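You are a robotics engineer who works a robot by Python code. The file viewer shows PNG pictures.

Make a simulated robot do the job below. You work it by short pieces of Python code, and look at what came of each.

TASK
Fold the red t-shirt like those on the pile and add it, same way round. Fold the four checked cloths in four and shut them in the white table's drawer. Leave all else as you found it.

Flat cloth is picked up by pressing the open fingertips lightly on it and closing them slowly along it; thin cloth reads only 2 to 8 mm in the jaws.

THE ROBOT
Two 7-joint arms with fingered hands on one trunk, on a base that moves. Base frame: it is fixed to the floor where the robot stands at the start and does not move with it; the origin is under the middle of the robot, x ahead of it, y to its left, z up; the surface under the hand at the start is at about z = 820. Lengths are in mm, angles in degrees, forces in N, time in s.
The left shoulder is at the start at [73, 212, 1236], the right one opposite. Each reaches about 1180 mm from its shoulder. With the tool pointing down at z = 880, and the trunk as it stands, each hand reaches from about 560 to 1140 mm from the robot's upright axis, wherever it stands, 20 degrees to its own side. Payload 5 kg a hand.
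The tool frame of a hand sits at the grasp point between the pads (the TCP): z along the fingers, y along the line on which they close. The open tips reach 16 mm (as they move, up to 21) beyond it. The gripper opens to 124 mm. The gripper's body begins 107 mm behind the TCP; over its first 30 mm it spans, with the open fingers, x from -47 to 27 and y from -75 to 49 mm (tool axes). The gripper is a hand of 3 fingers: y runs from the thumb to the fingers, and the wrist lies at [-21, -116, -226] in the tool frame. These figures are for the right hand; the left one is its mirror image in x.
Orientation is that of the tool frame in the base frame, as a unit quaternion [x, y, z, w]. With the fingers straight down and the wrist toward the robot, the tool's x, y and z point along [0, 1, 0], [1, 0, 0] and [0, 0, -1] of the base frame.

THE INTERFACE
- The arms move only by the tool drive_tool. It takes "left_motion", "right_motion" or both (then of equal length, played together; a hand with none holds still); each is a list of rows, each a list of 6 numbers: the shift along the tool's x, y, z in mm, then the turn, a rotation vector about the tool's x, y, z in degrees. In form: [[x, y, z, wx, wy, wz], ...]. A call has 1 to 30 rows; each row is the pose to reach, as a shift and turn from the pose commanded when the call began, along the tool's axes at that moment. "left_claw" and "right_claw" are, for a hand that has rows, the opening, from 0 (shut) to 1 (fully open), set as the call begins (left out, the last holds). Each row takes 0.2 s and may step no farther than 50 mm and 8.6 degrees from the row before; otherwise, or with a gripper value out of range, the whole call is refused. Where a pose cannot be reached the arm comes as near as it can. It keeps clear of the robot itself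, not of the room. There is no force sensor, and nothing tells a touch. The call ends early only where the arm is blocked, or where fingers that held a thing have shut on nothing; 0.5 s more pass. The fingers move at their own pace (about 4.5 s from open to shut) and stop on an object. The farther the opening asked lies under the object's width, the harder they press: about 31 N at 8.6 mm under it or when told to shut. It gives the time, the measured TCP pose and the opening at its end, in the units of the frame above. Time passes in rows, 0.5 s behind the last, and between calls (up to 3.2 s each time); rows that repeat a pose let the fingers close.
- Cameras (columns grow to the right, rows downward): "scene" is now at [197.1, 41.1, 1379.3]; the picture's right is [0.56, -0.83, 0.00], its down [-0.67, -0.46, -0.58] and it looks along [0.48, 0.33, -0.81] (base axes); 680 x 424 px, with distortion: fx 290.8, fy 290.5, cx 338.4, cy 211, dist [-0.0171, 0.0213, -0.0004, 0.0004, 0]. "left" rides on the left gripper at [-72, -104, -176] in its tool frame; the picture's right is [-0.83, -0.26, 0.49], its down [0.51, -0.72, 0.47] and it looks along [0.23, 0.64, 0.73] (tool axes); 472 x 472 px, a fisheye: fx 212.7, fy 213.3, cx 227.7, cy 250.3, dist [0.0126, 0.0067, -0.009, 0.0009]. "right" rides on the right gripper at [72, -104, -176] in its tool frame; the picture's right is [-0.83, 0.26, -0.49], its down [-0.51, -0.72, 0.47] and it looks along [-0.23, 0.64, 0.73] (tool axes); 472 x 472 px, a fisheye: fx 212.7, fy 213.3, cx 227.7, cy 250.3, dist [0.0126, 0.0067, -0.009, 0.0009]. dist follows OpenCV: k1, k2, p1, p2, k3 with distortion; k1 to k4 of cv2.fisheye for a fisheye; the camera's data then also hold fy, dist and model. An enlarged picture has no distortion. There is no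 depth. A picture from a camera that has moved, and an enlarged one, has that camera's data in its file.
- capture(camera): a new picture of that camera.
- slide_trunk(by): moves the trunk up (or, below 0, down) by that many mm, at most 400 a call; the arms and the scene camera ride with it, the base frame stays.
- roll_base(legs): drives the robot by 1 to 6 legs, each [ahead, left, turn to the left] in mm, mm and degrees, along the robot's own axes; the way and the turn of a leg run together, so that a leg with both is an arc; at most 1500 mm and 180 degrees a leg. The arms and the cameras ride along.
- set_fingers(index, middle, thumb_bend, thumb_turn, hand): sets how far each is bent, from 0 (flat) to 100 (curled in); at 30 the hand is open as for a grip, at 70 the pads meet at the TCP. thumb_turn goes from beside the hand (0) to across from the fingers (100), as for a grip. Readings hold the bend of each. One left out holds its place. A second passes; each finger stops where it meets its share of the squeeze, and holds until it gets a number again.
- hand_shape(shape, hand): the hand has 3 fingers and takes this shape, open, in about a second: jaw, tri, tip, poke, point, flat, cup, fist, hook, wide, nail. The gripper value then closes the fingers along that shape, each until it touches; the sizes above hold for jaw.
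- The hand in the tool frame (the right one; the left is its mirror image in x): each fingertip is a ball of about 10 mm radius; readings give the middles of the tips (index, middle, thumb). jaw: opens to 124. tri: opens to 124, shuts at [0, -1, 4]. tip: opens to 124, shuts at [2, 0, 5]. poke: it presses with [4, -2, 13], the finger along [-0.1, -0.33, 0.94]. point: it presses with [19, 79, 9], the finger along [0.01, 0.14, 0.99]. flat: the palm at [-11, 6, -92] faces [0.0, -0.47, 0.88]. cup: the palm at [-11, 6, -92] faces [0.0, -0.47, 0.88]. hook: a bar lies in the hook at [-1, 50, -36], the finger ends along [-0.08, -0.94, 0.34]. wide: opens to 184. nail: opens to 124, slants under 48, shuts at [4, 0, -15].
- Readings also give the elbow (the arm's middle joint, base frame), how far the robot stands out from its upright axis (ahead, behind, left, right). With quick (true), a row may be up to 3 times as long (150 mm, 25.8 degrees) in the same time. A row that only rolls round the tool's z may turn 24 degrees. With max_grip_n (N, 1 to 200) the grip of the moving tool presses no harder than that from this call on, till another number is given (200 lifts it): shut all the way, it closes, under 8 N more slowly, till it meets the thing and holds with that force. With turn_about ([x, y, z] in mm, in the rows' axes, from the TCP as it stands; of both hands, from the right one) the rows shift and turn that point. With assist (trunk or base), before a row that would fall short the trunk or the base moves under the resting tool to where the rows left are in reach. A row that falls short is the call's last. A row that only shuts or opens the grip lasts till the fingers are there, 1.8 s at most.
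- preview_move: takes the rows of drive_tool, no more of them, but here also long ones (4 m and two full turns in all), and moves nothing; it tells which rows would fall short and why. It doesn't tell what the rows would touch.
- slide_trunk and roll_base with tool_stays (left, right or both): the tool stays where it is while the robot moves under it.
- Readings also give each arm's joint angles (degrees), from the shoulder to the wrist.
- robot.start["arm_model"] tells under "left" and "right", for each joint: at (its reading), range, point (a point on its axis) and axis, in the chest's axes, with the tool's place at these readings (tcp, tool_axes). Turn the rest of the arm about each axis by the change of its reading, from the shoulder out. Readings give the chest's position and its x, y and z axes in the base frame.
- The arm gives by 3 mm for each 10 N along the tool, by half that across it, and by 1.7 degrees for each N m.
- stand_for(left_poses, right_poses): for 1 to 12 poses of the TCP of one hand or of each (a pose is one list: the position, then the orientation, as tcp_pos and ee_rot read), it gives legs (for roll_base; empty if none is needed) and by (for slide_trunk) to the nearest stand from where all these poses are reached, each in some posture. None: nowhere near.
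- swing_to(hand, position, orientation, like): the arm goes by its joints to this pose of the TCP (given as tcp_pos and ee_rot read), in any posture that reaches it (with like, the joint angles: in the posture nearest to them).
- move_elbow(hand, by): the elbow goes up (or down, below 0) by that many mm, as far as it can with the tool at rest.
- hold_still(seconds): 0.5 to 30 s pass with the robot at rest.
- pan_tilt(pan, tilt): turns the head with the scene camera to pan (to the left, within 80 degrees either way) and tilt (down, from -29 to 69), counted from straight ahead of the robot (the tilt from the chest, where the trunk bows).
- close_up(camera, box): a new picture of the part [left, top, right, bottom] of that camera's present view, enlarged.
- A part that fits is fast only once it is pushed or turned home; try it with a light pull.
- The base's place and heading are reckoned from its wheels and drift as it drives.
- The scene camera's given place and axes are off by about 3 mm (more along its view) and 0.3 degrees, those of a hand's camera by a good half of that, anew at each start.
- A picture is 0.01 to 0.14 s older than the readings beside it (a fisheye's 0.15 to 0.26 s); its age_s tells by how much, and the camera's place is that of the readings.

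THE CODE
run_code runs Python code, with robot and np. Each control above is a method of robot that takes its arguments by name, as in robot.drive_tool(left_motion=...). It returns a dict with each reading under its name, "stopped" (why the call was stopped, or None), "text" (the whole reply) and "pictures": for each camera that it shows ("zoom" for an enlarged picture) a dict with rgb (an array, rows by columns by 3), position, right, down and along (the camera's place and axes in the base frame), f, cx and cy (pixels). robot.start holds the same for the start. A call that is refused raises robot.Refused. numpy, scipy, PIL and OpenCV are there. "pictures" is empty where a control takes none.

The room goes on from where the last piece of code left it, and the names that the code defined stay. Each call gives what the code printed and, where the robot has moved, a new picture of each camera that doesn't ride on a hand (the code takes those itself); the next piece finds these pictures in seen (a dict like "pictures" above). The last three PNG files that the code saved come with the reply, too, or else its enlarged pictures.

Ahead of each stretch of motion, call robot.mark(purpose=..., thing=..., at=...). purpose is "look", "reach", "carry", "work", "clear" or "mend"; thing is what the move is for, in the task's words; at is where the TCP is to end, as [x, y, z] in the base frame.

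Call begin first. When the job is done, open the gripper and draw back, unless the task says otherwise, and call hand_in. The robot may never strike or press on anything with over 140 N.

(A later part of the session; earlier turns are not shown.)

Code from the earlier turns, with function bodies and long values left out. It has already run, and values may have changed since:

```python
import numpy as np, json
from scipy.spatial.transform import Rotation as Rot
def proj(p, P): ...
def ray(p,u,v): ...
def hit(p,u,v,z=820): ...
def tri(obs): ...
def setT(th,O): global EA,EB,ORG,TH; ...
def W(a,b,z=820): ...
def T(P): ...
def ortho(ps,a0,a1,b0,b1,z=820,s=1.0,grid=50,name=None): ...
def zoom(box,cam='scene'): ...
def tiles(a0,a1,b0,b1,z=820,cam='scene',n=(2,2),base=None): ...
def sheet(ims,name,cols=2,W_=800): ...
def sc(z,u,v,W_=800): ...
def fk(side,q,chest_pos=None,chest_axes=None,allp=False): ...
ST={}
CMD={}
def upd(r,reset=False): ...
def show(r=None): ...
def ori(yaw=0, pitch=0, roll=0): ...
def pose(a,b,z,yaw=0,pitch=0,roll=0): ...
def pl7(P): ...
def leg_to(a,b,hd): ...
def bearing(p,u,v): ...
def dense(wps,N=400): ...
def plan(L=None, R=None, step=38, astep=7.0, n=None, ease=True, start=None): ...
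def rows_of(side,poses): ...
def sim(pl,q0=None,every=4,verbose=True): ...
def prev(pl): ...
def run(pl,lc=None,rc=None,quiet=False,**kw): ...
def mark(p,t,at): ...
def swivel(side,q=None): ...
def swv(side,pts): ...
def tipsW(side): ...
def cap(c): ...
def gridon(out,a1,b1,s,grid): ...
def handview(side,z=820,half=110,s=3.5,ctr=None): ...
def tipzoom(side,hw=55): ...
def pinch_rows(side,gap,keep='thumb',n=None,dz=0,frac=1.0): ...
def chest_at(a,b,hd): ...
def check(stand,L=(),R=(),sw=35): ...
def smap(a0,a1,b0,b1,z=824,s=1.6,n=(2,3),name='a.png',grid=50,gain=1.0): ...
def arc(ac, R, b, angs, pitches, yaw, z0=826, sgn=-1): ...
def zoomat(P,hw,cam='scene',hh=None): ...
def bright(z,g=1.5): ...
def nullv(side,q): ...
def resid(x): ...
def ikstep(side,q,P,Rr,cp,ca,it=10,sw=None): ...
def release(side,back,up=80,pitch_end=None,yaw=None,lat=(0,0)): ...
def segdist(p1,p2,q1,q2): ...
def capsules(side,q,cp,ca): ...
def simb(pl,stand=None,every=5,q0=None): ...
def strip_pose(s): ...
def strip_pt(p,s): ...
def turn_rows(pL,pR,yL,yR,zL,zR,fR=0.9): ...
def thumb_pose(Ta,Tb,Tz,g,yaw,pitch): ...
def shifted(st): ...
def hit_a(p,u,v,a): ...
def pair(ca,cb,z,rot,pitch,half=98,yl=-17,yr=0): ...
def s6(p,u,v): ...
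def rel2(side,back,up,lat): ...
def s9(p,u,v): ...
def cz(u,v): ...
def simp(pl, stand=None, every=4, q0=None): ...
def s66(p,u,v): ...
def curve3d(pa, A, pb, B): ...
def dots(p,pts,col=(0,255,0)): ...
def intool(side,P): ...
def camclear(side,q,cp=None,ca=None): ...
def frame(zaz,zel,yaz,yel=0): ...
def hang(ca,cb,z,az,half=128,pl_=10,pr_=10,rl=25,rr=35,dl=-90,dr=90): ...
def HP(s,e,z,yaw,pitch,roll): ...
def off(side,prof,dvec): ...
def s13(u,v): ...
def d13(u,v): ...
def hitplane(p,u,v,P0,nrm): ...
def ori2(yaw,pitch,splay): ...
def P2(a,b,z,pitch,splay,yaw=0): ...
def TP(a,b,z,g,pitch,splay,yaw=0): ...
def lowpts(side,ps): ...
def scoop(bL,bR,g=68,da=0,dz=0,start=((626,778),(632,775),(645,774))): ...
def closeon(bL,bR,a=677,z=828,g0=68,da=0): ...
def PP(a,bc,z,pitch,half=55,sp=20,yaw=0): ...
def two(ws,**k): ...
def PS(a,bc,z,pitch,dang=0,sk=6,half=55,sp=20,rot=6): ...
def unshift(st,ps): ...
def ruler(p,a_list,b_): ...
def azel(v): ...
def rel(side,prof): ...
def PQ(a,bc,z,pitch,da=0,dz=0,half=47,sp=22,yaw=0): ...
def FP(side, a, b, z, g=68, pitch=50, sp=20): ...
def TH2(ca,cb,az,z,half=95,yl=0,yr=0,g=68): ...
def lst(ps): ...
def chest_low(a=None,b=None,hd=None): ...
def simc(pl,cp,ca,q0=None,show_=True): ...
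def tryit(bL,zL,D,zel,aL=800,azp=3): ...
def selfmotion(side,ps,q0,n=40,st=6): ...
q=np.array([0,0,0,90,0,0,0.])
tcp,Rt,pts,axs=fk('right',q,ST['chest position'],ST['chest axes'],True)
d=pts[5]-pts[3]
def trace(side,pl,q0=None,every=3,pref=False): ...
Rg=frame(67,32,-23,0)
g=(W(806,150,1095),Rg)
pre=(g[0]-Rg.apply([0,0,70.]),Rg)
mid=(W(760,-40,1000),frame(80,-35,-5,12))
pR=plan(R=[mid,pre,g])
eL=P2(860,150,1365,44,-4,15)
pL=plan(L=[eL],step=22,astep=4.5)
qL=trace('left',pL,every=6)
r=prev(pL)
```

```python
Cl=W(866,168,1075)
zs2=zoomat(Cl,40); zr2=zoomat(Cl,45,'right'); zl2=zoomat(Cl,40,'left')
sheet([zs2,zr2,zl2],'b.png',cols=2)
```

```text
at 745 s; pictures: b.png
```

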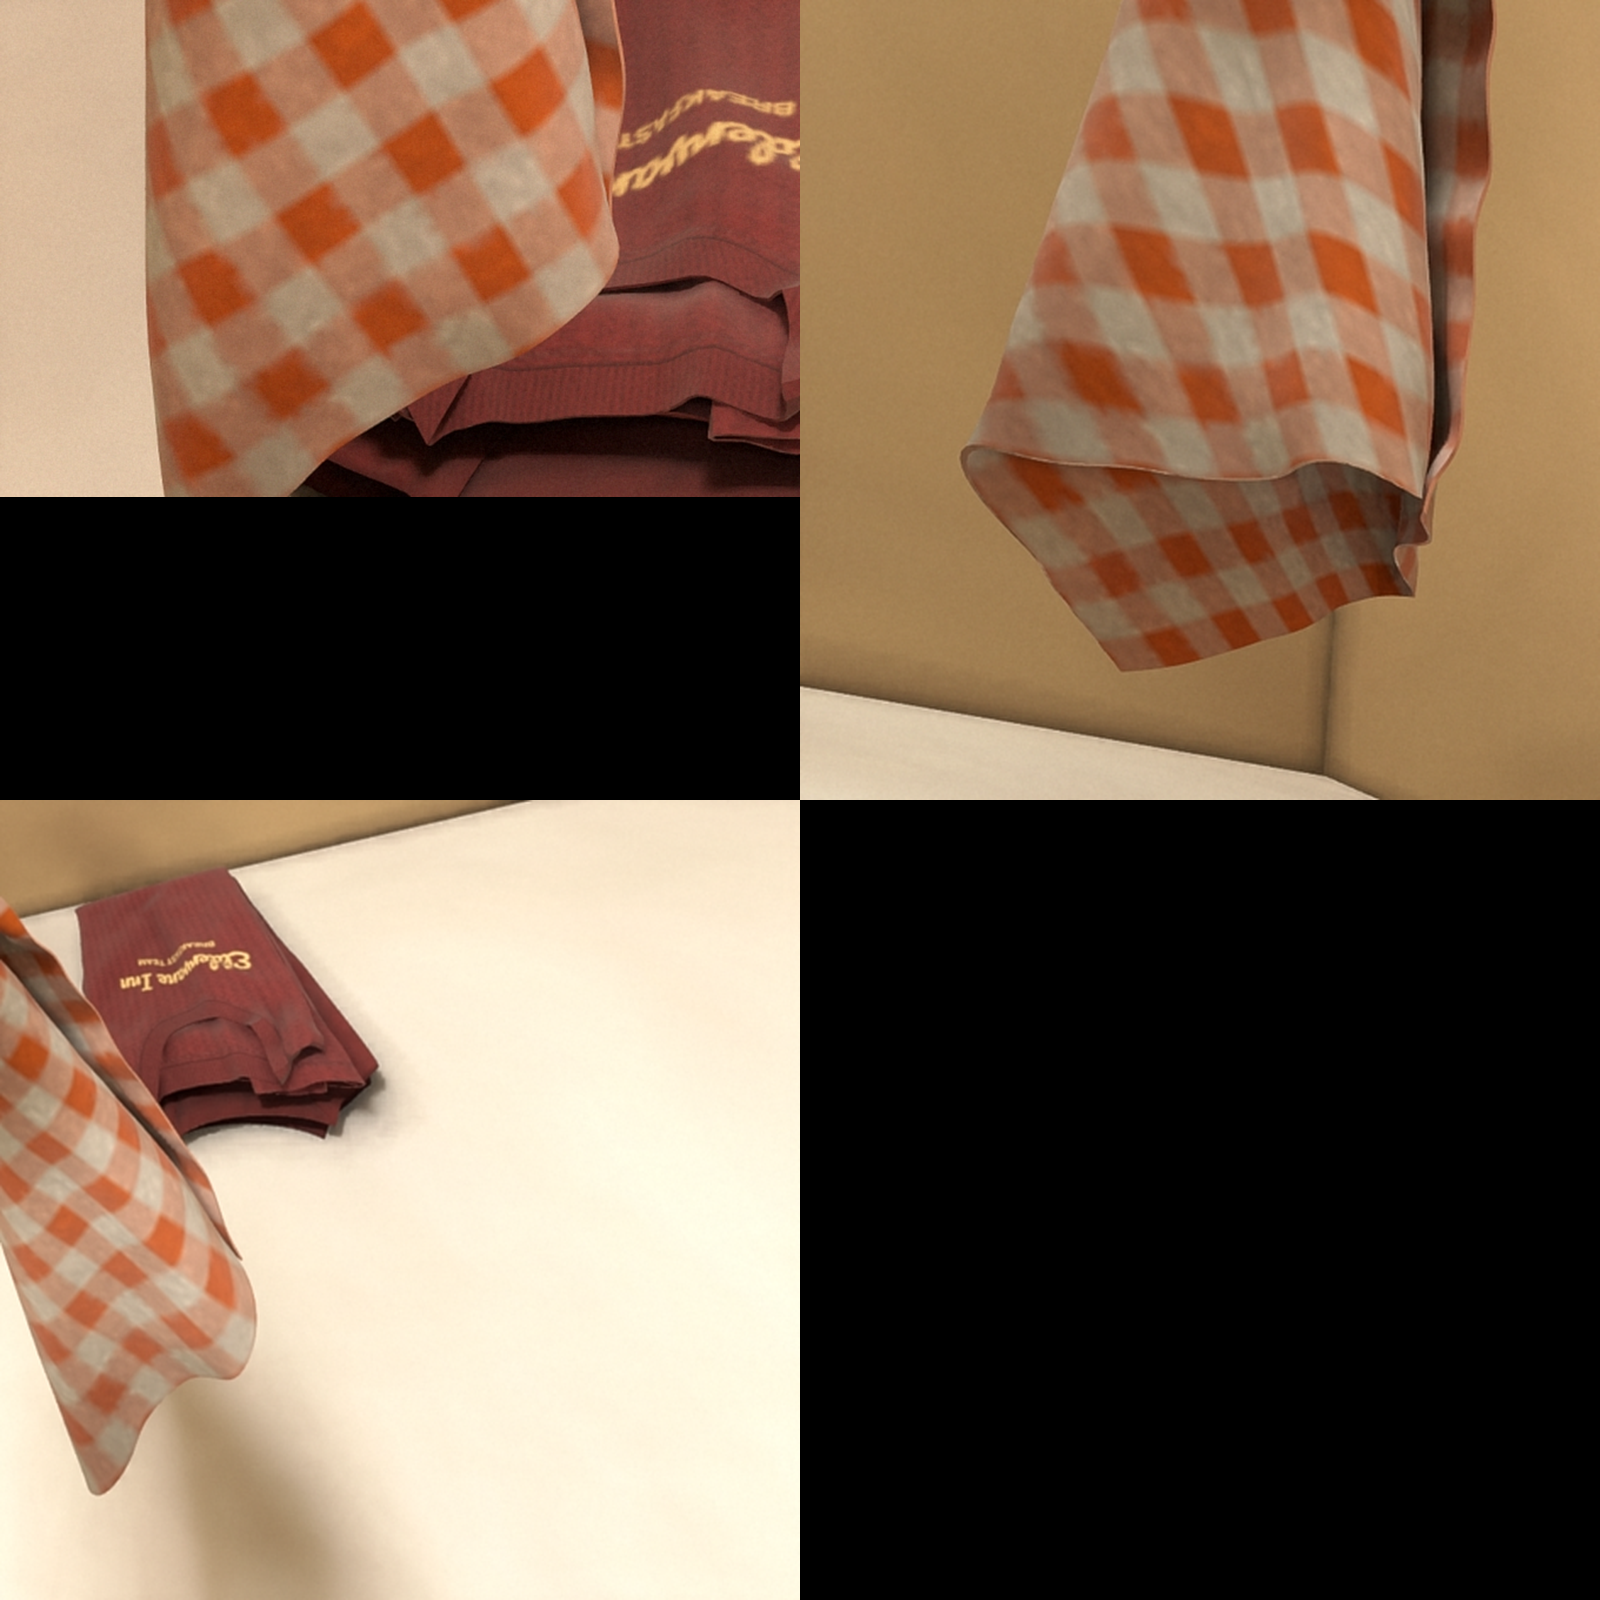

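```python
Cl=W(866,168,1150)
zs2=zoomat(Cl,85); zr2=zoomat(Cl,75,'right'); zl2=zoomat(Cl,75,'left'); zr3=zoomat(W(880,150,1090),28,'right')
sheet([zs2,zr2,zl2,zr3],'b.png',cols=2)
```

```text
at 747 s; pictures: b.png
```

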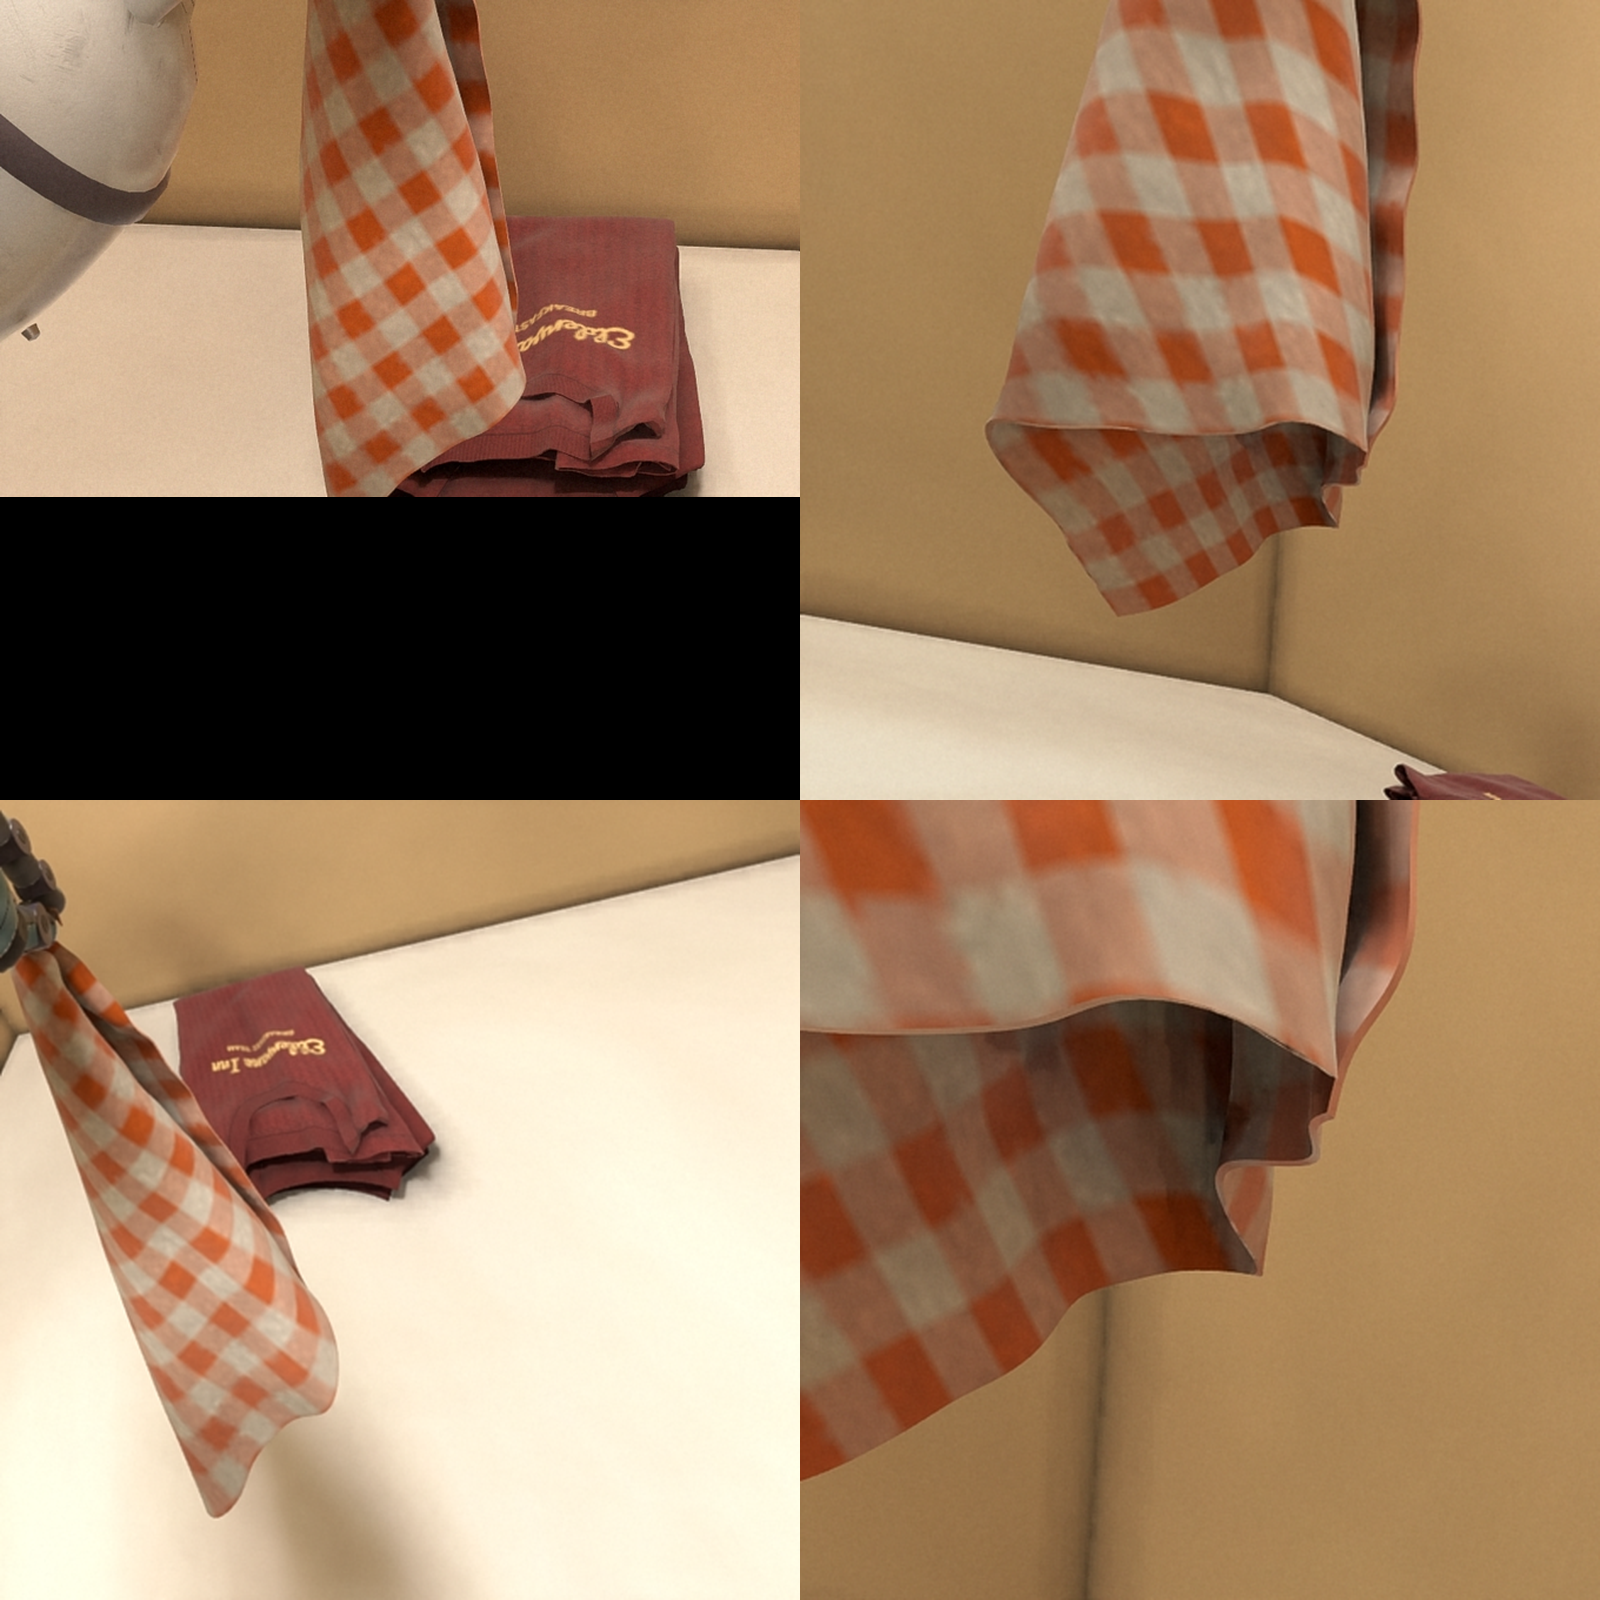

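```python
zs3=zoomat(W(866,178,1070),48); zr2=zoomat(W(866,178,1070),45,'right'); zl2=zoomat(W(866,178,1070),40,'left')
sheet([zs3,zr2,zl2],'b.png',cols=2)
```

```text
at 747 s; pictures: b.png
```

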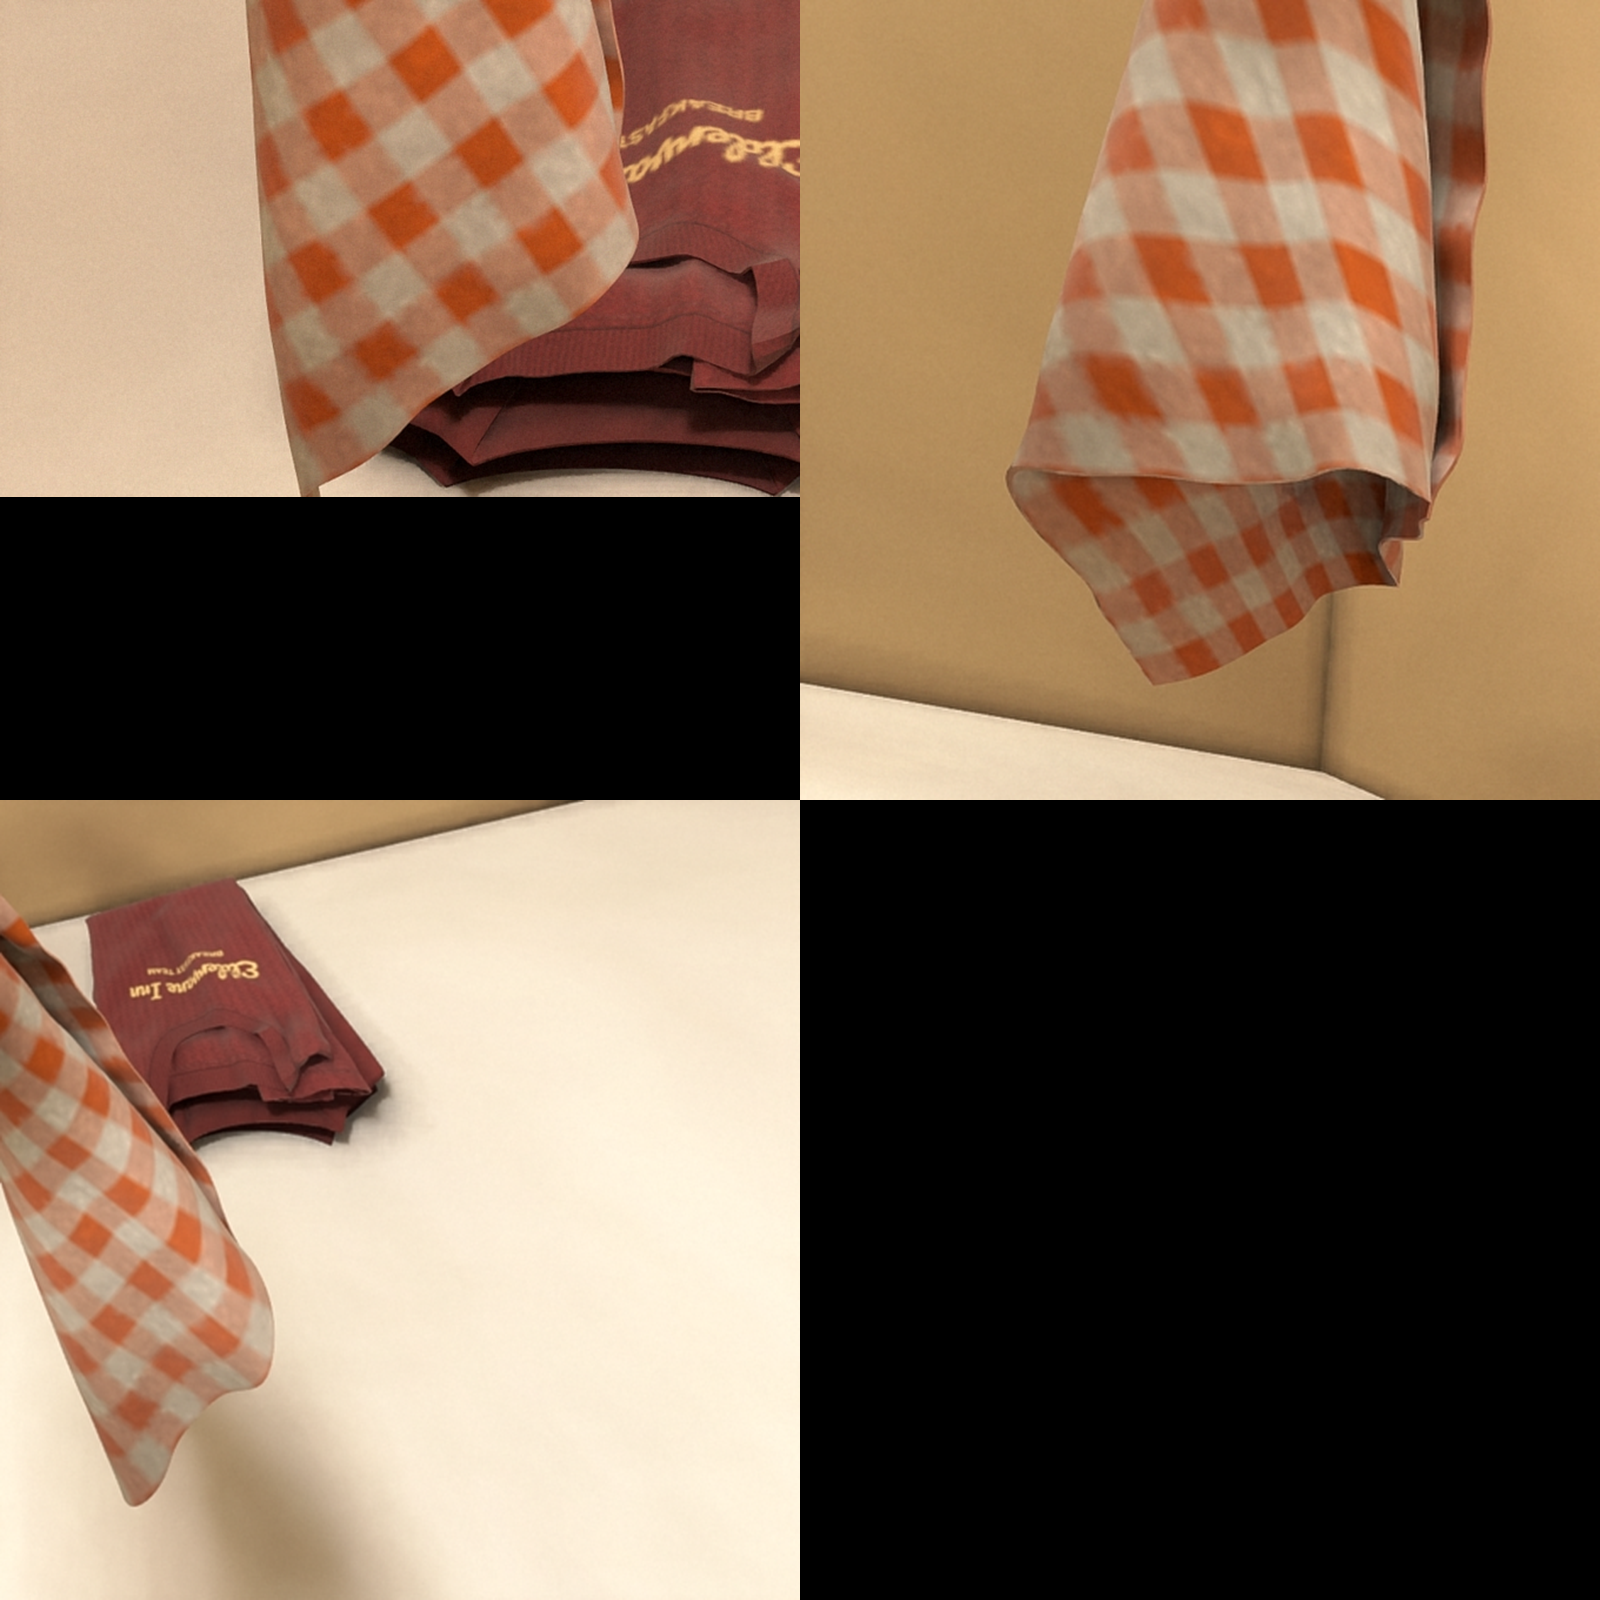

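```python
A=[(210,470),(280,472),(360,480),(450,484),(510,478),(550,470),(590,480),(630,502)]
Bs=[(305,487),(330,480),(380,450),(420,415),(470,378),(520,347),(570,320),(610,288),(635,255),(638,230),(630,200)]
c=curve3d(zr2,A,zs3,Bs)
zs4=zoomat(W(840,205,1010),30); zr4=zoomat(W(850,205,1030),36,'right')
sheet([zs4,zr4],'b.png',cols=2)
```

```text
(210, 470) [ 771.  186. 1061.] 0.1
(280, 472) [ 776.  170. 1070.] 0.1
(360, 480) [ 785.  155. 1079.] 0.2
(450, 484) [ 793.  134. 1091.] 0.1
(510, 478) [ 796.  116. 1102.] 0.1
(550, 470) [ 799.  106. 1111.] 0.1
(590, 480) [ 809.  101. 1116.] 0.0
(630, 502) [ 827.  103. 1119.] 1.7
at 747 s; pictures: b.png
```

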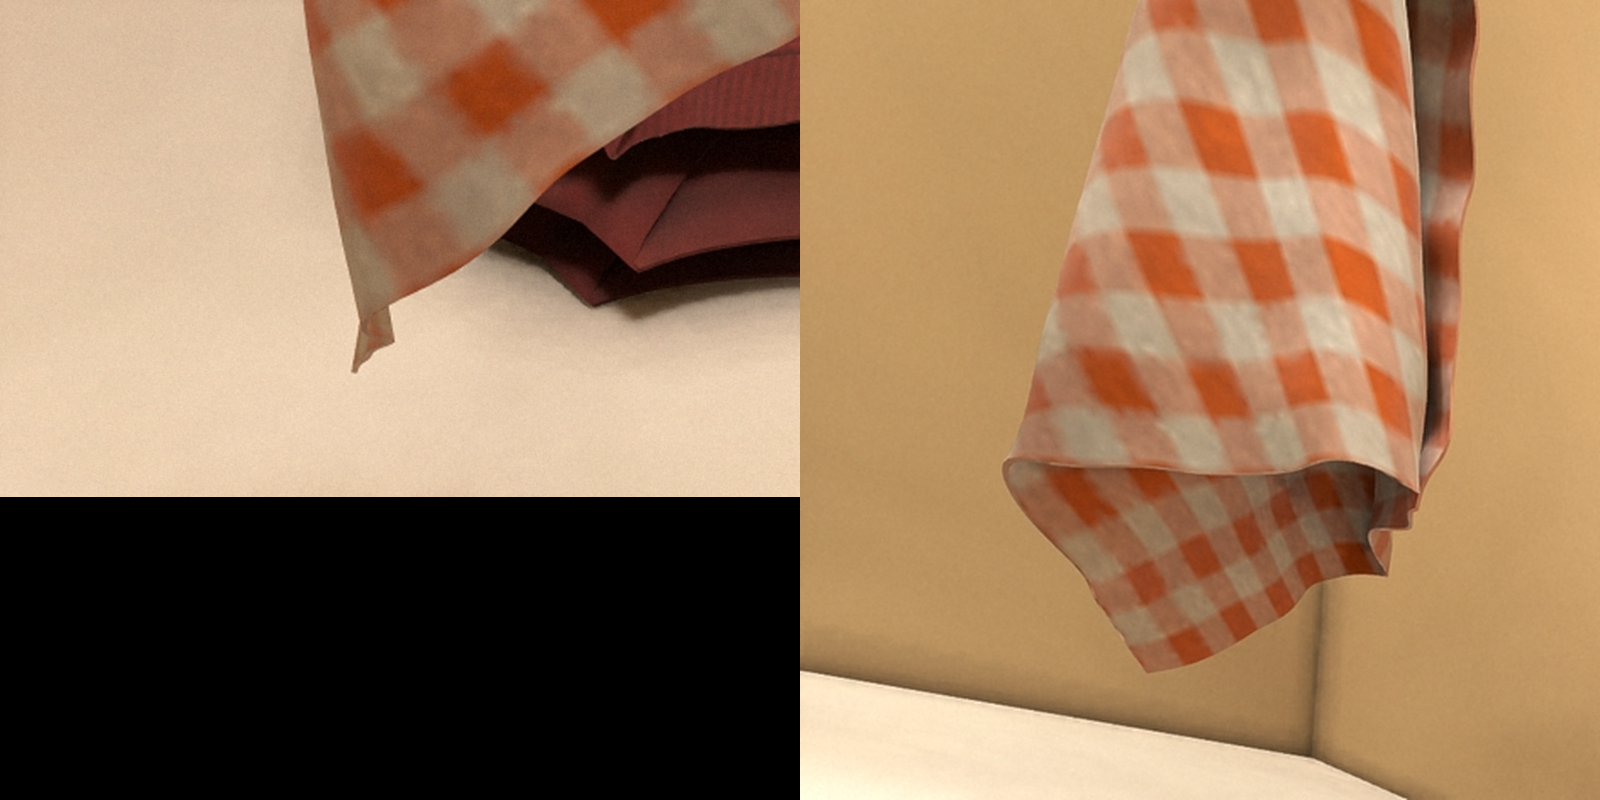

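```python
X,e=tri([sc(zs4,355,373),sc(zr4,347,672)]); print('tip',T(X).round(),e)
X2,e=tri([sc(zs4,394,342),sc(zr4,420,650)]); print('far edge?',T(X2).round(),e)
tip=T(X)
Rg=frame(20,28,-70,0); g=(W(*tip)+W(3,1,22),Rg); print(lowpts('right',g))
for seed in ([35,15,-55,85,95,60,50],):
    for q,E in selfmotion('right',g,seed)[::3]: print('  ',q.round(),E.round(),camclear('right',q))
```

```text
tip [ 820.  212. 1000.] [3.2458575237509026, 3.245857523751109]
far edge? [ 825.  198. 1016.] [13.536826901546297, 13.536826901546592]
{'wrist': array([605., 257., 897.]), 'cam': array([ 610.,  246., 1003.]), 'body': array([715., 246., 963.])}
   [  75.   -7. -124.   67.  158.  115.   49.] [ 539.  -87. 1167.] (78, 72)
   [  70.   -4. -115.   67.  146.  112.   43.] [ 523. -110. 1131.] (85, 64)
   [  64.   -1. -105.   67.  134.  107.   37.] [ 501. -126. 1094.] (91, 56)
   [ 58.  -0. -95.  67. 123. 102.  33.] [ 473. -134. 1057.] (96, 47)
   [ 51.  -0. -84.  67. 112.  95.  30.] [ 439. -134. 1022.] (99, 38)
   [ 44.  -2. -73.  67. 102.  89.  28.] [ 401. -124.  992.] (102, 30)
   [ 38.  -4. -63.  67.  91.  81.  27.] [ 362. -106.  968.] (104, 24)
   [ 32.  -8. -52.  67.  80.  74.  27.] [323. -79. 951.] (105, 19)
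   [ 27. -12. -42.  67.  69.  67.  29.] [287. -47. 944.] (105, 16)
   [ 23. -18. -33.  67.  57.  61.  33.] [256. -10. 945.] (105, 15)
   [ 20. -23. -24.  67.  45.  55.  38.] [231.  27. 953.] (105, 16)
at 747 s; pictures: none, as the robot has not moved
```

```python
for d in ((110,-130,45),(80,-180,45),(130,-200,30)):
    eL=(CMD['left'][0]+W(*d),CMD['left'][1]); pL=plan(L=[eL],step=22); print(d); qL=trace('left',pL,every=60)
    g=(W(*tip)+W(*d)+W(3,1,22),Rg); print(lowpts('right',g))
    for q,E in selfmotion('right',g,[35,15,-55,85,95,60,50])[::6]: print('      R',q.round(),E.round(),camclear('right',q))
```

```text
(110, -130, 45)
   0 [ 864.  145. 1367.] elb [ 504.  474. 1210.] [ 73.  31. -49. 118.  -0. -94.  60.] e 0.0 cam (106, 0)
   12 [ 970.   20. 1410.] elb [ 570.  339. 1263.] [ 83.  14. -54.  94.  -4. -88.  60.] e 0.0 cam (106, 0)
{'wrist': array([715., 127., 942.]), 'cam': array([ 720.,  116., 1048.]), 'body': array([ 825.,  116., 1008.])}
      R [  85.    3. -129.   69.  164.  105.   57.] [ 574. -172. 1236.] (74, 76)
      R [  74.    9. -108.   69.  142.   99.   45.] [ 542. -217. 1161.] (88, 59)
      R [ 60.  11. -86.  69. 122.  89.  35.] [ 490. -228. 1081.] (99, 40)
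      R [ 47.   7. -63.  69. 103.  75.  30.] [ 427. -201. 1010.] (104, 22)
      R [ 37.  -1. -41.  69.  83.  61.  29.] [ 362. -139.  964.] (106, 9)
      R [ 30. -12. -21.  69.  60.  47.  34.] [313. -57. 952.] (106, 4)
      R [ 27. -23.  -5.  69.  34.  39.  46.] [287.  17. 968.] (106, 5)
(80, -180, 45)
   0 [ 862.  144. 1366.] elb [ 504.  474. 1210.] [ 73.  31. -49. 119.  -0. -94.  60.] e 0.0 cam (106, 0)
   14 [ 940.  -30. 1410.] elb [ 576.  305. 1265.] [ 83.  10. -56.  95.  -6. -93.  61.] e 0.0 cam (106, 0)
{'wrist': array([685.,  77., 942.]), 'cam': array([ 690.,   66., 1048.]), 'body': array([ 795.,   66., 1008.])}
      R [  87.    9. -132.   78.  164.  110.   59.] [ 577. -217. 1255.] (69, 81)
      R [  76.   16. -113.   78.  144.  104.   46.] [ 542. -268. 1180.] (85, 64)
      R [ 62.  18. -90.  78. 125.  93.  36.] [ 487. -288. 1094.] (97, 44)
      R [ 47.  16. -67.  78. 108.  79.  29.] [ 418. -269. 1015.] (104, 24)
      R [ 35.   7. -45.  78.  90.  63.  26.] [ 347. -208.  955.] (106, 7)
      R [ 26.  -5. -25.  78.  69.  48.  30.] [ 288. -117.  929.] (106, 0)
      R [ 22. -17.  -9.  78.  45.  36.  41.] [255. -27. 938.] (106, 0)
(130, -200, 30)
   0 [ 864.  145. 1366.] elb [ 504.  474. 1210.] [ 73.  31. -49. 118.  -0. -94.  60.] e 0.0 cam (106, 0)
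   16 [ 990.  -50. 1395.] elb [ 580.  278. 1270.] [ 84.   7. -57.  86.  -7. -87.  63.] e 0.0 cam (106, 0)
{'wrist': array([735.,  57., 927.]), 'cam': array([ 740.,   46., 1033.]), 'body': array([845.,  46., 993.])}
      R [  85.    8. -132.   69.  164.  103.   62.] [ 573. -211. 1240.] (70, 80)
      R [  75.   14. -111.   69.  143.   97.   50.] [ 540. -258. 1170.] (85, 64)
      R [ 62.  16. -88.  69. 124.  87.  40.] [ 490. -272. 1092.] (96, 45)
      R [ 49.  13. -64.  69. 105.  74.  34.] [ 430. -249. 1020.] (103, 27)
      R [ 38.   5. -41.  69.  86.  59.  33.] [ 370. -190.  968.] (106, 13)
      R [ 31.  -6. -21.  69.  63.  46.  37.] [ 325. -108.  947.] (106, 5)
      R [ 29. -17.  -4.  69.  38.  37.  49.] [302. -29. 956.] (106, 5)
at 747 s; pictures: none, as the robot has not moved
```

```python
D=14; Rz=Rot.from_euler('z',D,degrees=True)
eL=(CMD['left'][0]+W(100,-150,45),Rz*CMD['left'][1]); pL=plan(L=[eL],step=20); qL=trace('left',pL,every=60)
tp=eL[0]+Rz.apply(W(*tip)-CMD['left'][0]); print('tip',T(tp).round())
Rg=frame(32,28,-58,0); g=(tp+W(3,1,22),Rg); pre=(g[0]-Rg.apply([0,0,75.]),Rg); print(lowpts('right',pre))
SM=selfmotion('right',g,[35,15,-55,85,95,60,50])
for q,E in SM[::5]: print('      R',q.round(),E.round(),camclear('right',q))
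qg=min(SM,key=lambda x:abs(x[0][4]-88))[0]
def jpath(side,qs,n):
    out=[]; qs=np.array(qs,float)
    for s in np.linspace(0,len(qs)-1,n+1)[1:]:
        q=np.array([np.interp(s,range(len(qs)),qs[:,i]) for i in range(7)]); tcp,Rt,_,_=fk(side,q,ST['chest position'],ST['chest axes'],True); out.append((tcp,Rot.from_matrix(Rt)))
    return out
for ws in ([(W(880,0,1120),frame(62,5,-28,0)),(W(830,-30,1180),frame(70,-25,-15,8)),P2(790,-40,1275,42,20,15)],
           [(W(880,0,1120),frame(55,0,-35,0)),(W(830,-30,1180),frame(62,-25,-20,10)),P2(790,-40,1275,42,20,15)]):
    pB=plan(R=ws,start={'right':g}); print('out'); trace('right',pB,q0=qg,every=2)
```

```text
0 [ 863.  145. 1366.] elb [ 504.  473. 1210.] [ 73.  31. -49. 118.  -1. -94.  60.] e 0.0 cam (106, 0)
   14 [ 960.    0. 1410.] elb [ 582.  277. 1282.] [  85.    7.  -57.   87.  -13. -101.   64.] e 0.0 cam (106, 0)
tip [ 906.   51. 1045.]
{'wrist': array([631.,  14., 907.]), 'cam': array([ 637.,    4., 1013.]), 'body': array([741.,  27., 973.])}
      R [ 21. -23.   2.  80.   6.  22.  76.] [246.  13. 951.] (106, 0)
      R [ 22. -17.  -6.  80.  28.  24.  60.] [252. -29. 937.] (106, 0)
      R [ 23.  -9. -16.  80.  51.  29.  46.] [266. -85. 926.] (106, 0)
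      R [ 27.   0. -29.  80.  71.  39.  36.] [ 296. -157.  929.] (106, 0)
      R [ 35.  10. -45.  80.  89.  52.  33.] [ 345. -231.  956.] (106, 5)
      R [ 45.  17. -64.  80. 103.  66.  34.] [ 404. -284. 1007.] (105, 19)
      R [ 57.  21. -83.  80. 116.  78.  39.] [ 462. -309. 1073.] (100, 36)
      R [  70.   20. -103.   80.  130.   89.   46.] [ 515. -305. 1145.] (92, 54)
      R [  82.   16. -122.   80.  145.   97.   55.] [ 557. -272. 1217.] (79, 71)
      R [  91.    8. -139.   80.  161.  103.   67.] [ 583. -215. 1282.] (63, 86)
out
   0 [ 908.   48. 1069.] elb [ 342. -242.  956.] [ 34.  11. -45.  82.  90.  50.  31.] e 0.0 cam (106, 1)
   2 [ 906.   41. 1075.] elb [ 337. -267.  958.] [ 34.  14. -44.  86.  94.  45.  28.] e 0.0 cam (106, 0)
   4 [ 903.   33. 1082.] elb [ 332. -298.  964.] [ 33.  18. -44.  90. 100.  39.  23.] e 0.0 cam (106, 0)
   6 [ 897.   22. 1093.] elb [ 330. -340.  978.] [ 34.  23. -43.  95. 111.  32.  15.] e 0.0 cam (106, 0)
   8 [ 888.    9. 1108.] elb [ 341. -402. 1017.] [ 38.  32. -47. 100. 128.  26.   6.] e 0.0 cam (106, 0)
   10 [ 875.   -4. 1127.] elb [ 365. -473. 1095.] [ 48.  42. -57. 104. 146.  24.  -3.] e 0.0 cam (106, 0)
   12 [ 854.  -19. 1150.] elb [ 383. -527. 1193.] [ 63.  52. -71. 110. 163.  26. -16.] e 0.0 cam (106, 0)
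   14 [ 832.  -29. 1176.] elb [ 413. -548. 1361.] [  99.   56. -109.  115.  164.   28.   -9.] e 21.8 cam (106, 0)
   16 [ 819.  -33. 1200.] elb [ 415. -540. 1441.] [ 115.   54. -125.  118.  164.   30.  -10.] e 3.5 cam (106, 0)
   18 [ 808.  -36. 1221.] elb [ 408. -538. 1476.] [ 122.   53. -130.  121.  164.   32.  -17.] e 0.3 cam (106, 0)
   20 [ 800.  -38. 1239.] elb [ 401. -535. 1502.] [ 127.   52. -134.  123.  164.   34.  -24.] e 0.0 cam (106, 0)
   22 [ 795.  -39. 1253.] elb [ 396. -531. 1522.] [ 131.   52. -137.  124.  164.   34.  -29.] e 0.0 cam (106, 0)
   24 [ 792.  -40. 1263.] elb [ 392. -527. 1538.] [ 134.   51. -138.  125.  163.   35.  -33.] e 0.0 cam (106, 0)
   26 [ 791.  -40. 1271.] elb [ 389. -524. 1550.] [ 136.   50. -140.  125.  163.   35.  -36.] e 0.0 cam (106, 0)
   27 [ 790.  -40. 1275.] elb [ 388. -522. 1555.] [ 137.   50. -140.  125.  163.   35.  -37.] e 0.0 cam (106, 0)
out
   0 [ 908.   48. 1069.] elb [ 341. -241.  956.] [ 34.  11. -45.  82.  90.  50.  30.] e 0.0 cam (106, 0)
   2 [ 906.   41. 1075.] elb [ 334. -264.  956.] [ 33.  14. -44.  86.  96.  45.  25.] e 0.0 cam (106, 0)
   4 [ 902.   31. 1084.] elb [ 327. -294.  960.] [ 33.  18. -42.  92. 105.  39.  16.] e 0.0 cam (106, 0)
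   6 [ 895.   19. 1096.] elb [ 327. -342.  977.] [ 33.  24. -42.  98. 122.  34.   2.] e 0.0 cam (106, 0)
   8 [ 884.    5. 1113.] elb [ 347. -416. 1031.] [ 39.  34. -48. 104. 145.  34. -12.] e 0.0 cam (106, 0)
   10 [ 867.  -11. 1137.] elb [ 368. -484. 1109.] [ 49.  44. -57. 110. 162.  35. -23.] e 0.0 cam (106, 0)
   12 [ 840.  -26. 1166.] elb [ 396. -541. 1250.] [ 74.  55. -83. 116. 164.  38. -23.] e 38.8 cam (106, 0)
   14 [ 822.  -32. 1193.] elb [ 416. -545. 1391.] [ 105.   55. -114.  120.  164.   39.  -17.] e 33.0 cam (106, 0)
   16 [ 810.  -36. 1217.] elb [ 414. -537. 1460.] [ 119.   53. -128.  122.  164.   39.  -18.] e 9.6 cam (106, 0)
   18 [ 800.  -38. 1237.] elb [ 406. -533. 1497.] [ 126.   52. -134.  124.  164.   38.  -24.] e 1.4 cam (106, 0)
   20 [ 795.  -39. 1252.] elb [ 398. -530. 1520.] [ 131.   51. -136.  125.  164.   37.  -29.] e 0.0 cam (106, 0)
   22 [ 792.  -40. 1263.] elb [ 393. -527. 1536.] [ 134.   51. -138.  125.  163.   36.  -33.] e 0.0 cam (106, 0)
   24 [ 790.  -40. 1271.] elb [ 390. -524. 1549.] [ 136.   50. -140.  125.  163.   36.  -36.] e 0.0 cam (106, 0)
   25 [ 790.  -40. 1275.] elb [ 388. -522. 1554.] [ 137.   50. -140.  125.  163.   35.  -37.] e 0.0 cam (106, 0)
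at 747 s; pictures: none, as the robot has not moved
```

```python
def fkp(side,q):
    tcp,Rt,_,_=fk(side,np.array(q,float),ST['chest position'],ST['chest axes'],True); return (tcp,Rot.from_matrix(Rt))
qs=[qg,[42,22,-48,90,72,5,48],[52,38,-50,108,55,-32,62]]
for q in qs:
    p=fkp('right',q); print(T(p[0]).round(),[azel(p[1].apply(v)) for v in np.eye(3)])
hold=P2(790,-40,1275,42,20,15); print([azel(hold[1].apply(v)) for v in np.eye(3)])
pB=plan(R=[fkp('right',qs[1]),fkp('right',qs[2]),hold],start={'right':g}); trace('right',pB,q0=qg,every=2)
print('in by rows')
pI=plan(R=[(W(790,-100,985),frame(75,-45,5,20)),(W(820,-40,1010),frame(75,-5,-12,5)),pre,g]); trace('right',pI,every=3)
```

```text
[ 909.   52. 1067.] [array([-148.,   62.]), array([-58.,   0.]), array([32., 28.])]
[ 866.  160. 1106.] [array([-173.,   76.]), array([-13.,  14.]), array([78.,  5.])]
[ 798.   96. 1130.] [array([116.,  56.]), array([ 7., 13.]), array([ 89., -31.])]
[array([119.,  15.]), array([15., 42.]), array([ 44., -44.])]
   0 [ 908.   60. 1069.] elb [ 346. -234.  958.] [ 35.  10. -46.  80.  89.  51.  32.] e 0.0 cam (106, 3)
   2 [ 906.   78. 1072.] elb [ 350. -242.  961.] [ 36.  11. -47.  81.  89.  47.  32.] e 0.0 cam (106, 0)
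   4 [ 903.   97. 1077.] elb [ 356. -253.  966.] [ 36.  13. -48.  83.  90.  43.  31.] e 0.0 cam (106, 0)
   6 [ 898.  119. 1083.] elb [ 364. -269.  975.] [ 38.  15. -50.  84.  91.  38.  30.] e 0.0 cam (106, 0)
   8 [ 890.  140. 1090.] elb [ 375. -293.  989.] [ 40.  18. -52.  86.  92.  30.  29.] e 0.0 cam (106, 0)
   10 [ 878.  155. 1099.] elb [ 392. -324. 1012.] [ 44.  22. -55.  89.  93.  21.  30.] e 0.0 cam (106, 0)
   12 [ 863.  159. 1108.] elb [ 410. -360. 1045.] [ 48.  27. -57.  91.  93.  10.  33.] e 0.0 cam (106, 0)
   14 [ 836.  144. 1115.] elb [ 455. -435. 1160.] [ 66.  38. -79.  99. 129.  15.   7.] e 0.0 cam (106, 0)
   16 [ 807.  115. 1123.] elb [ 476. -476. 1287.] [  86.   44. -100.  106.  147.   16.   -4.] e 0.0 cam (106, 0)
   18 [ 797.   86. 1136.] elb [ 480. -483. 1383.] [ 103.   44. -116.  110.  157.   17.  -11.] e 0.0 cam (106, 0)
   20 [ 794.   58. 1159.] elb [ 467. -492. 1431.] [ 111.   46. -123.  115.  159.   24.  -18.] e 0.0 cam (106, 0)
   22 [ 792.   32. 1188.] elb [ 450. -501. 1470.] [ 118.   47. -128.  118.  160.   28.  -24.] e 0.0 cam (106, 0)
   24 [ 791.    8. 1215.] elb [ 432. -510. 1499.] [ 124.   48. -132.  121.  162.   31.  -29.] e 0.0 cam (106, 0)
   26 [ 790.  -11. 1239.] elb [ 415. -516. 1520.] [ 129.   49. -135.  123.  163.   33.  -34.] e 0.0 cam (106, 0)
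   28 [ 790.  -27. 1258.] elb [ 401. -522. 1535.] [ 133.   50. -137.  124.  164.   34.  -37.] e 0.0 cam (106, 0)
   30 [ 790.  -40. 1275.] elb [ 388. -527. 1547.] [ 136.   51. -139.  125.  164.   35.  -39.] e 0.3 cam (106, 0)
in by rows
   0 [ 768. -154.  956.] elb [ 273. -563. 1142.] [ 39.  58. -58. 118. -10. -43.  88.] e 0.0 cam (106, 0)
   3 [ 773. -142.  963.] elb [ 280. -566. 1153.] [ 42.  59. -59. 117.  -3. -37.  88.] e 0.0 cam (106, 0)
   6 [ 779. -126.  972.] elb [ 293. -568. 1168.] [ 46.  59. -61. 113.   7. -27.  87.] e 0.0 cam (106, 0)
   9 [ 788. -104.  983.] elb [ 322. -569. 1199.] [ 56.  60. -72. 107.  25. -13.  82.] e 0.0 cam (106, 0)
   12 [800. -79. 994.] elb [ 320. -551. 1161.] [ 49.  56. -65. 103.  28.  -5.  89.] e 0.0 cam (106, 0)
   15 [ 813.  -54. 1005.] elb [ 300. -510. 1086.] [ 38.  48. -51. 100.  31.  -0.  94.] e 0.0 cam (106, 0)
   18 [ 825.  -30. 1014.] elb [ 245. -404.  973.] [ 22.  31. -31.  98.  29.   0.  91.] e 0.0 cam (106, 0)
   21 [ 834.  -11. 1020.] elb [ 190. -227.  902.] [ 14.   8. -15.  96.  20.   5.  82.] e 0.0 cam (106, 0)
   24 [ 845.    6. 1026.] elb [181. -91. 905.] [13. -9. -7. 91. 17. 16. 75.] e 0.0 cam (106, 0)
   27 [ 860.   22. 1036.] elb [198. -28. 923.] [ 15. -17.  -4.  85.  16.  23.  72.] e 0.0 cam (106, 0)
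   30 [ 886.   38. 1052.] elb [224. -15. 934.] [ 18. -19.  -3.  83.  16.  23.  70.] e 0.0 cam (106, 0)
   33 [ 909.   52. 1067.] elb [248.  -4. 944.] [ 21. -21.  -2.  80.  16.  22.  69.] e 0.0 cam (106, 0)
at 747 s; pictures: none, as the robot has not moved
```

```python
def swingcheck(side,q0,q1,n=8):
    for s in np.linspace(0,1,n+1):
        q=np.array(q0)*(1-s)+np.array(q1)*s; tcp,Rt,pts,_=fk(side,q,ST['chest position'],ST['chest axes'],True)
        print('   ',T(tcp).round(),'wrist',T(pts[5]).round(),'elb',T(pts[3]).round(),'z',azel(Rt[:,2]),'y',azel(Rt[:,1]))
qpre=min(selfmotion('right',pre,qg),key=lambda x:abs(x[0][4]-90))[0]; print(qpre.round())
swingcheck('right',ST['right_joint angles'],qpre)
print(); swingcheck('right',qg,[62,52,-50,124,24,-43,72])
r=prev(pL)
if 'every row' in r['text']:
    mark('carry','orange checked cloth',eL); run(pL)
```

```text
[ 31.  17. -50.  86.  91.  58.  35.]
    [ 766. -159.  955.] wrist [ 553. -226. 1076.] elb [ 271. -562. 1139.] z [ 21. -56.] y [ 0. 32.]
    [750. -75. 926.] wrist [ 571. -203. 1053.] elb [ 284. -536. 1108.] z [ 51. -55.] y [ 6. 26.]
    [735.   2. 930.] wrist [ 587. -178. 1030.] elb [ 294. -507. 1079.] z [ 71. -46.] y [ 9. 25.]
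    [728.  63. 959.] wrist [ 601. -151. 1008.] elb [ 302. -476. 1051.] z [ 80. -31.] y [ 7. 26.]
    [ 736.  100. 1001.] wrist [ 612. -122.  986.] elb [ 308. -442. 1026.] z [ 82. -15.] y [-0. 28.]
    [ 758.  109. 1043.] wrist [621. -91. 964.] elb [ 312. -406. 1003.] z [78.  1.] y [-13.  28.]
    [ 791.   92. 1069.] wrist [627. -58. 944.] elb [ 314. -369.  983.] z [69. 16.] y [-28.  22.]
    [ 826.   58. 1066.] wrist [631. -23. 925.] elb [ 314. -330.  966.] z [53. 26.] y [-43.  12.]
    [ 853.   16. 1032.] wrist [631.  14. 907.] elb [ 312. -290.  952.] z [32. 28.] y [-58.   0.]

    [ 909.   52. 1067.] wrist [688.  50. 942.] elb [ 345. -231.  956.] z [32. 28.] y [-58.   0.]
    [ 900.   77. 1145.] wrist [705.  11. 996.] elb [ 366. -274.  977.] z [50. 29.] y [-46.  12.]
    [ 877.  101. 1200.] wrist [ 714.  -25. 1051.] elb [ 383. -316. 1002.] z [66. 22.] y [-34.  23.]
    [ 850.  118. 1231.] wrist [ 714.  -58. 1107.] elb [ 396. -357. 1031.] z [75. 12.] y [-22.  31.]
    [ 826.  121. 1244.] wrist [ 707.  -88. 1161.] elb [ 404. -396. 1062.] z [80. -1.] y [-10.  37.]
    [ 811.  107. 1246.] wrist [ 692. -115. 1212.] elb [ 407. -434. 1096.] z [ 79. -14.] y [ 1. 39.]
    [ 804.   77. 1247.] wrist [ 670. -139. 1260.] elb [ 404. -469. 1131.] z [ 74. -26.] y [ 7. 39.]
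    [ 804.   30. 1255.] wrist [ 642. -160. 1304.] elb [ 396. -502. 1167.] z [ 63. -36.] y [ 8. 38.]
    [ 804.  -29. 1276.] wrist [ 609. -178. 1343.] elb [ 383. -532. 1203.] z [ 47. -42.] y [ 5. 40.]
preview: every row is in reach
left tcp [ 9.5990e+02 -6.0000e-01  1.4113e+03] err [-0.1 -0.6  1.3] rot err [-0.  -0.1  0.3] gap 0.0 elb [ 582.  278. 1283.] q [85.4, 6.7, -57.4, 87.5, -12.6, -101.2, 64.4]
    tips [[-9.0, 4.0, 4.6], [18.3, 1.4, 3.8], [1.8, -8.7, 3.3]] bend [70.0, 71.0, 70.0, 100.0]
right tcp [ 765.6 -158.5  954.7] err [-0.9 -0.3  0.7] rot err [-0.2 -0.  -0. ] gap 54.7 elb [ 271. -562. 1139.] q [38.4, 57.9, -58.0, 118.6, -12.4, -45.0, 87.8]
    tips [[7.8, 37.2, 5.2], [-15.3, 37.1, 5.1], [-0.7, -38.8, 3.5]] bend [52.0, 52.0, 54.0, 100.0]
t 750.8 base [103.  37.] 0.3 out [880.0, 260.0, 320.0, 690.0] chest [  93.   38. 1376.] trunk [-556.0, 7.0] head [4.9, 55.9]
at 751 s; pictures: scene
```

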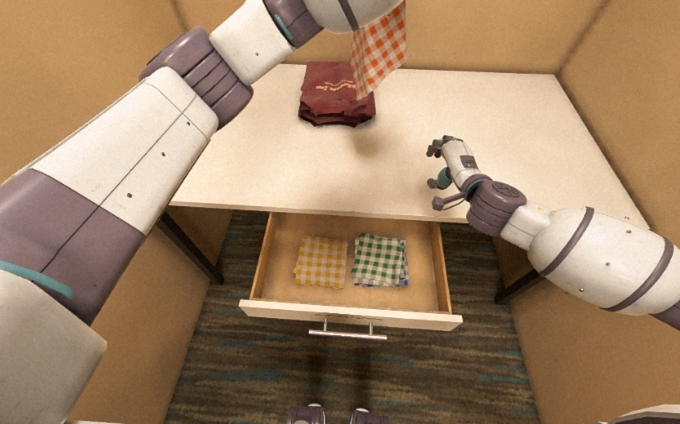

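```python
zs4=zoomat(tp+W(0,0,40),36); zr4=zoomat(tp+W(0,0,40),42,'right')
sheet([zs4,zr4],'b.png',cols=2)
```

```text
at 752 s; pictures: b.png
```

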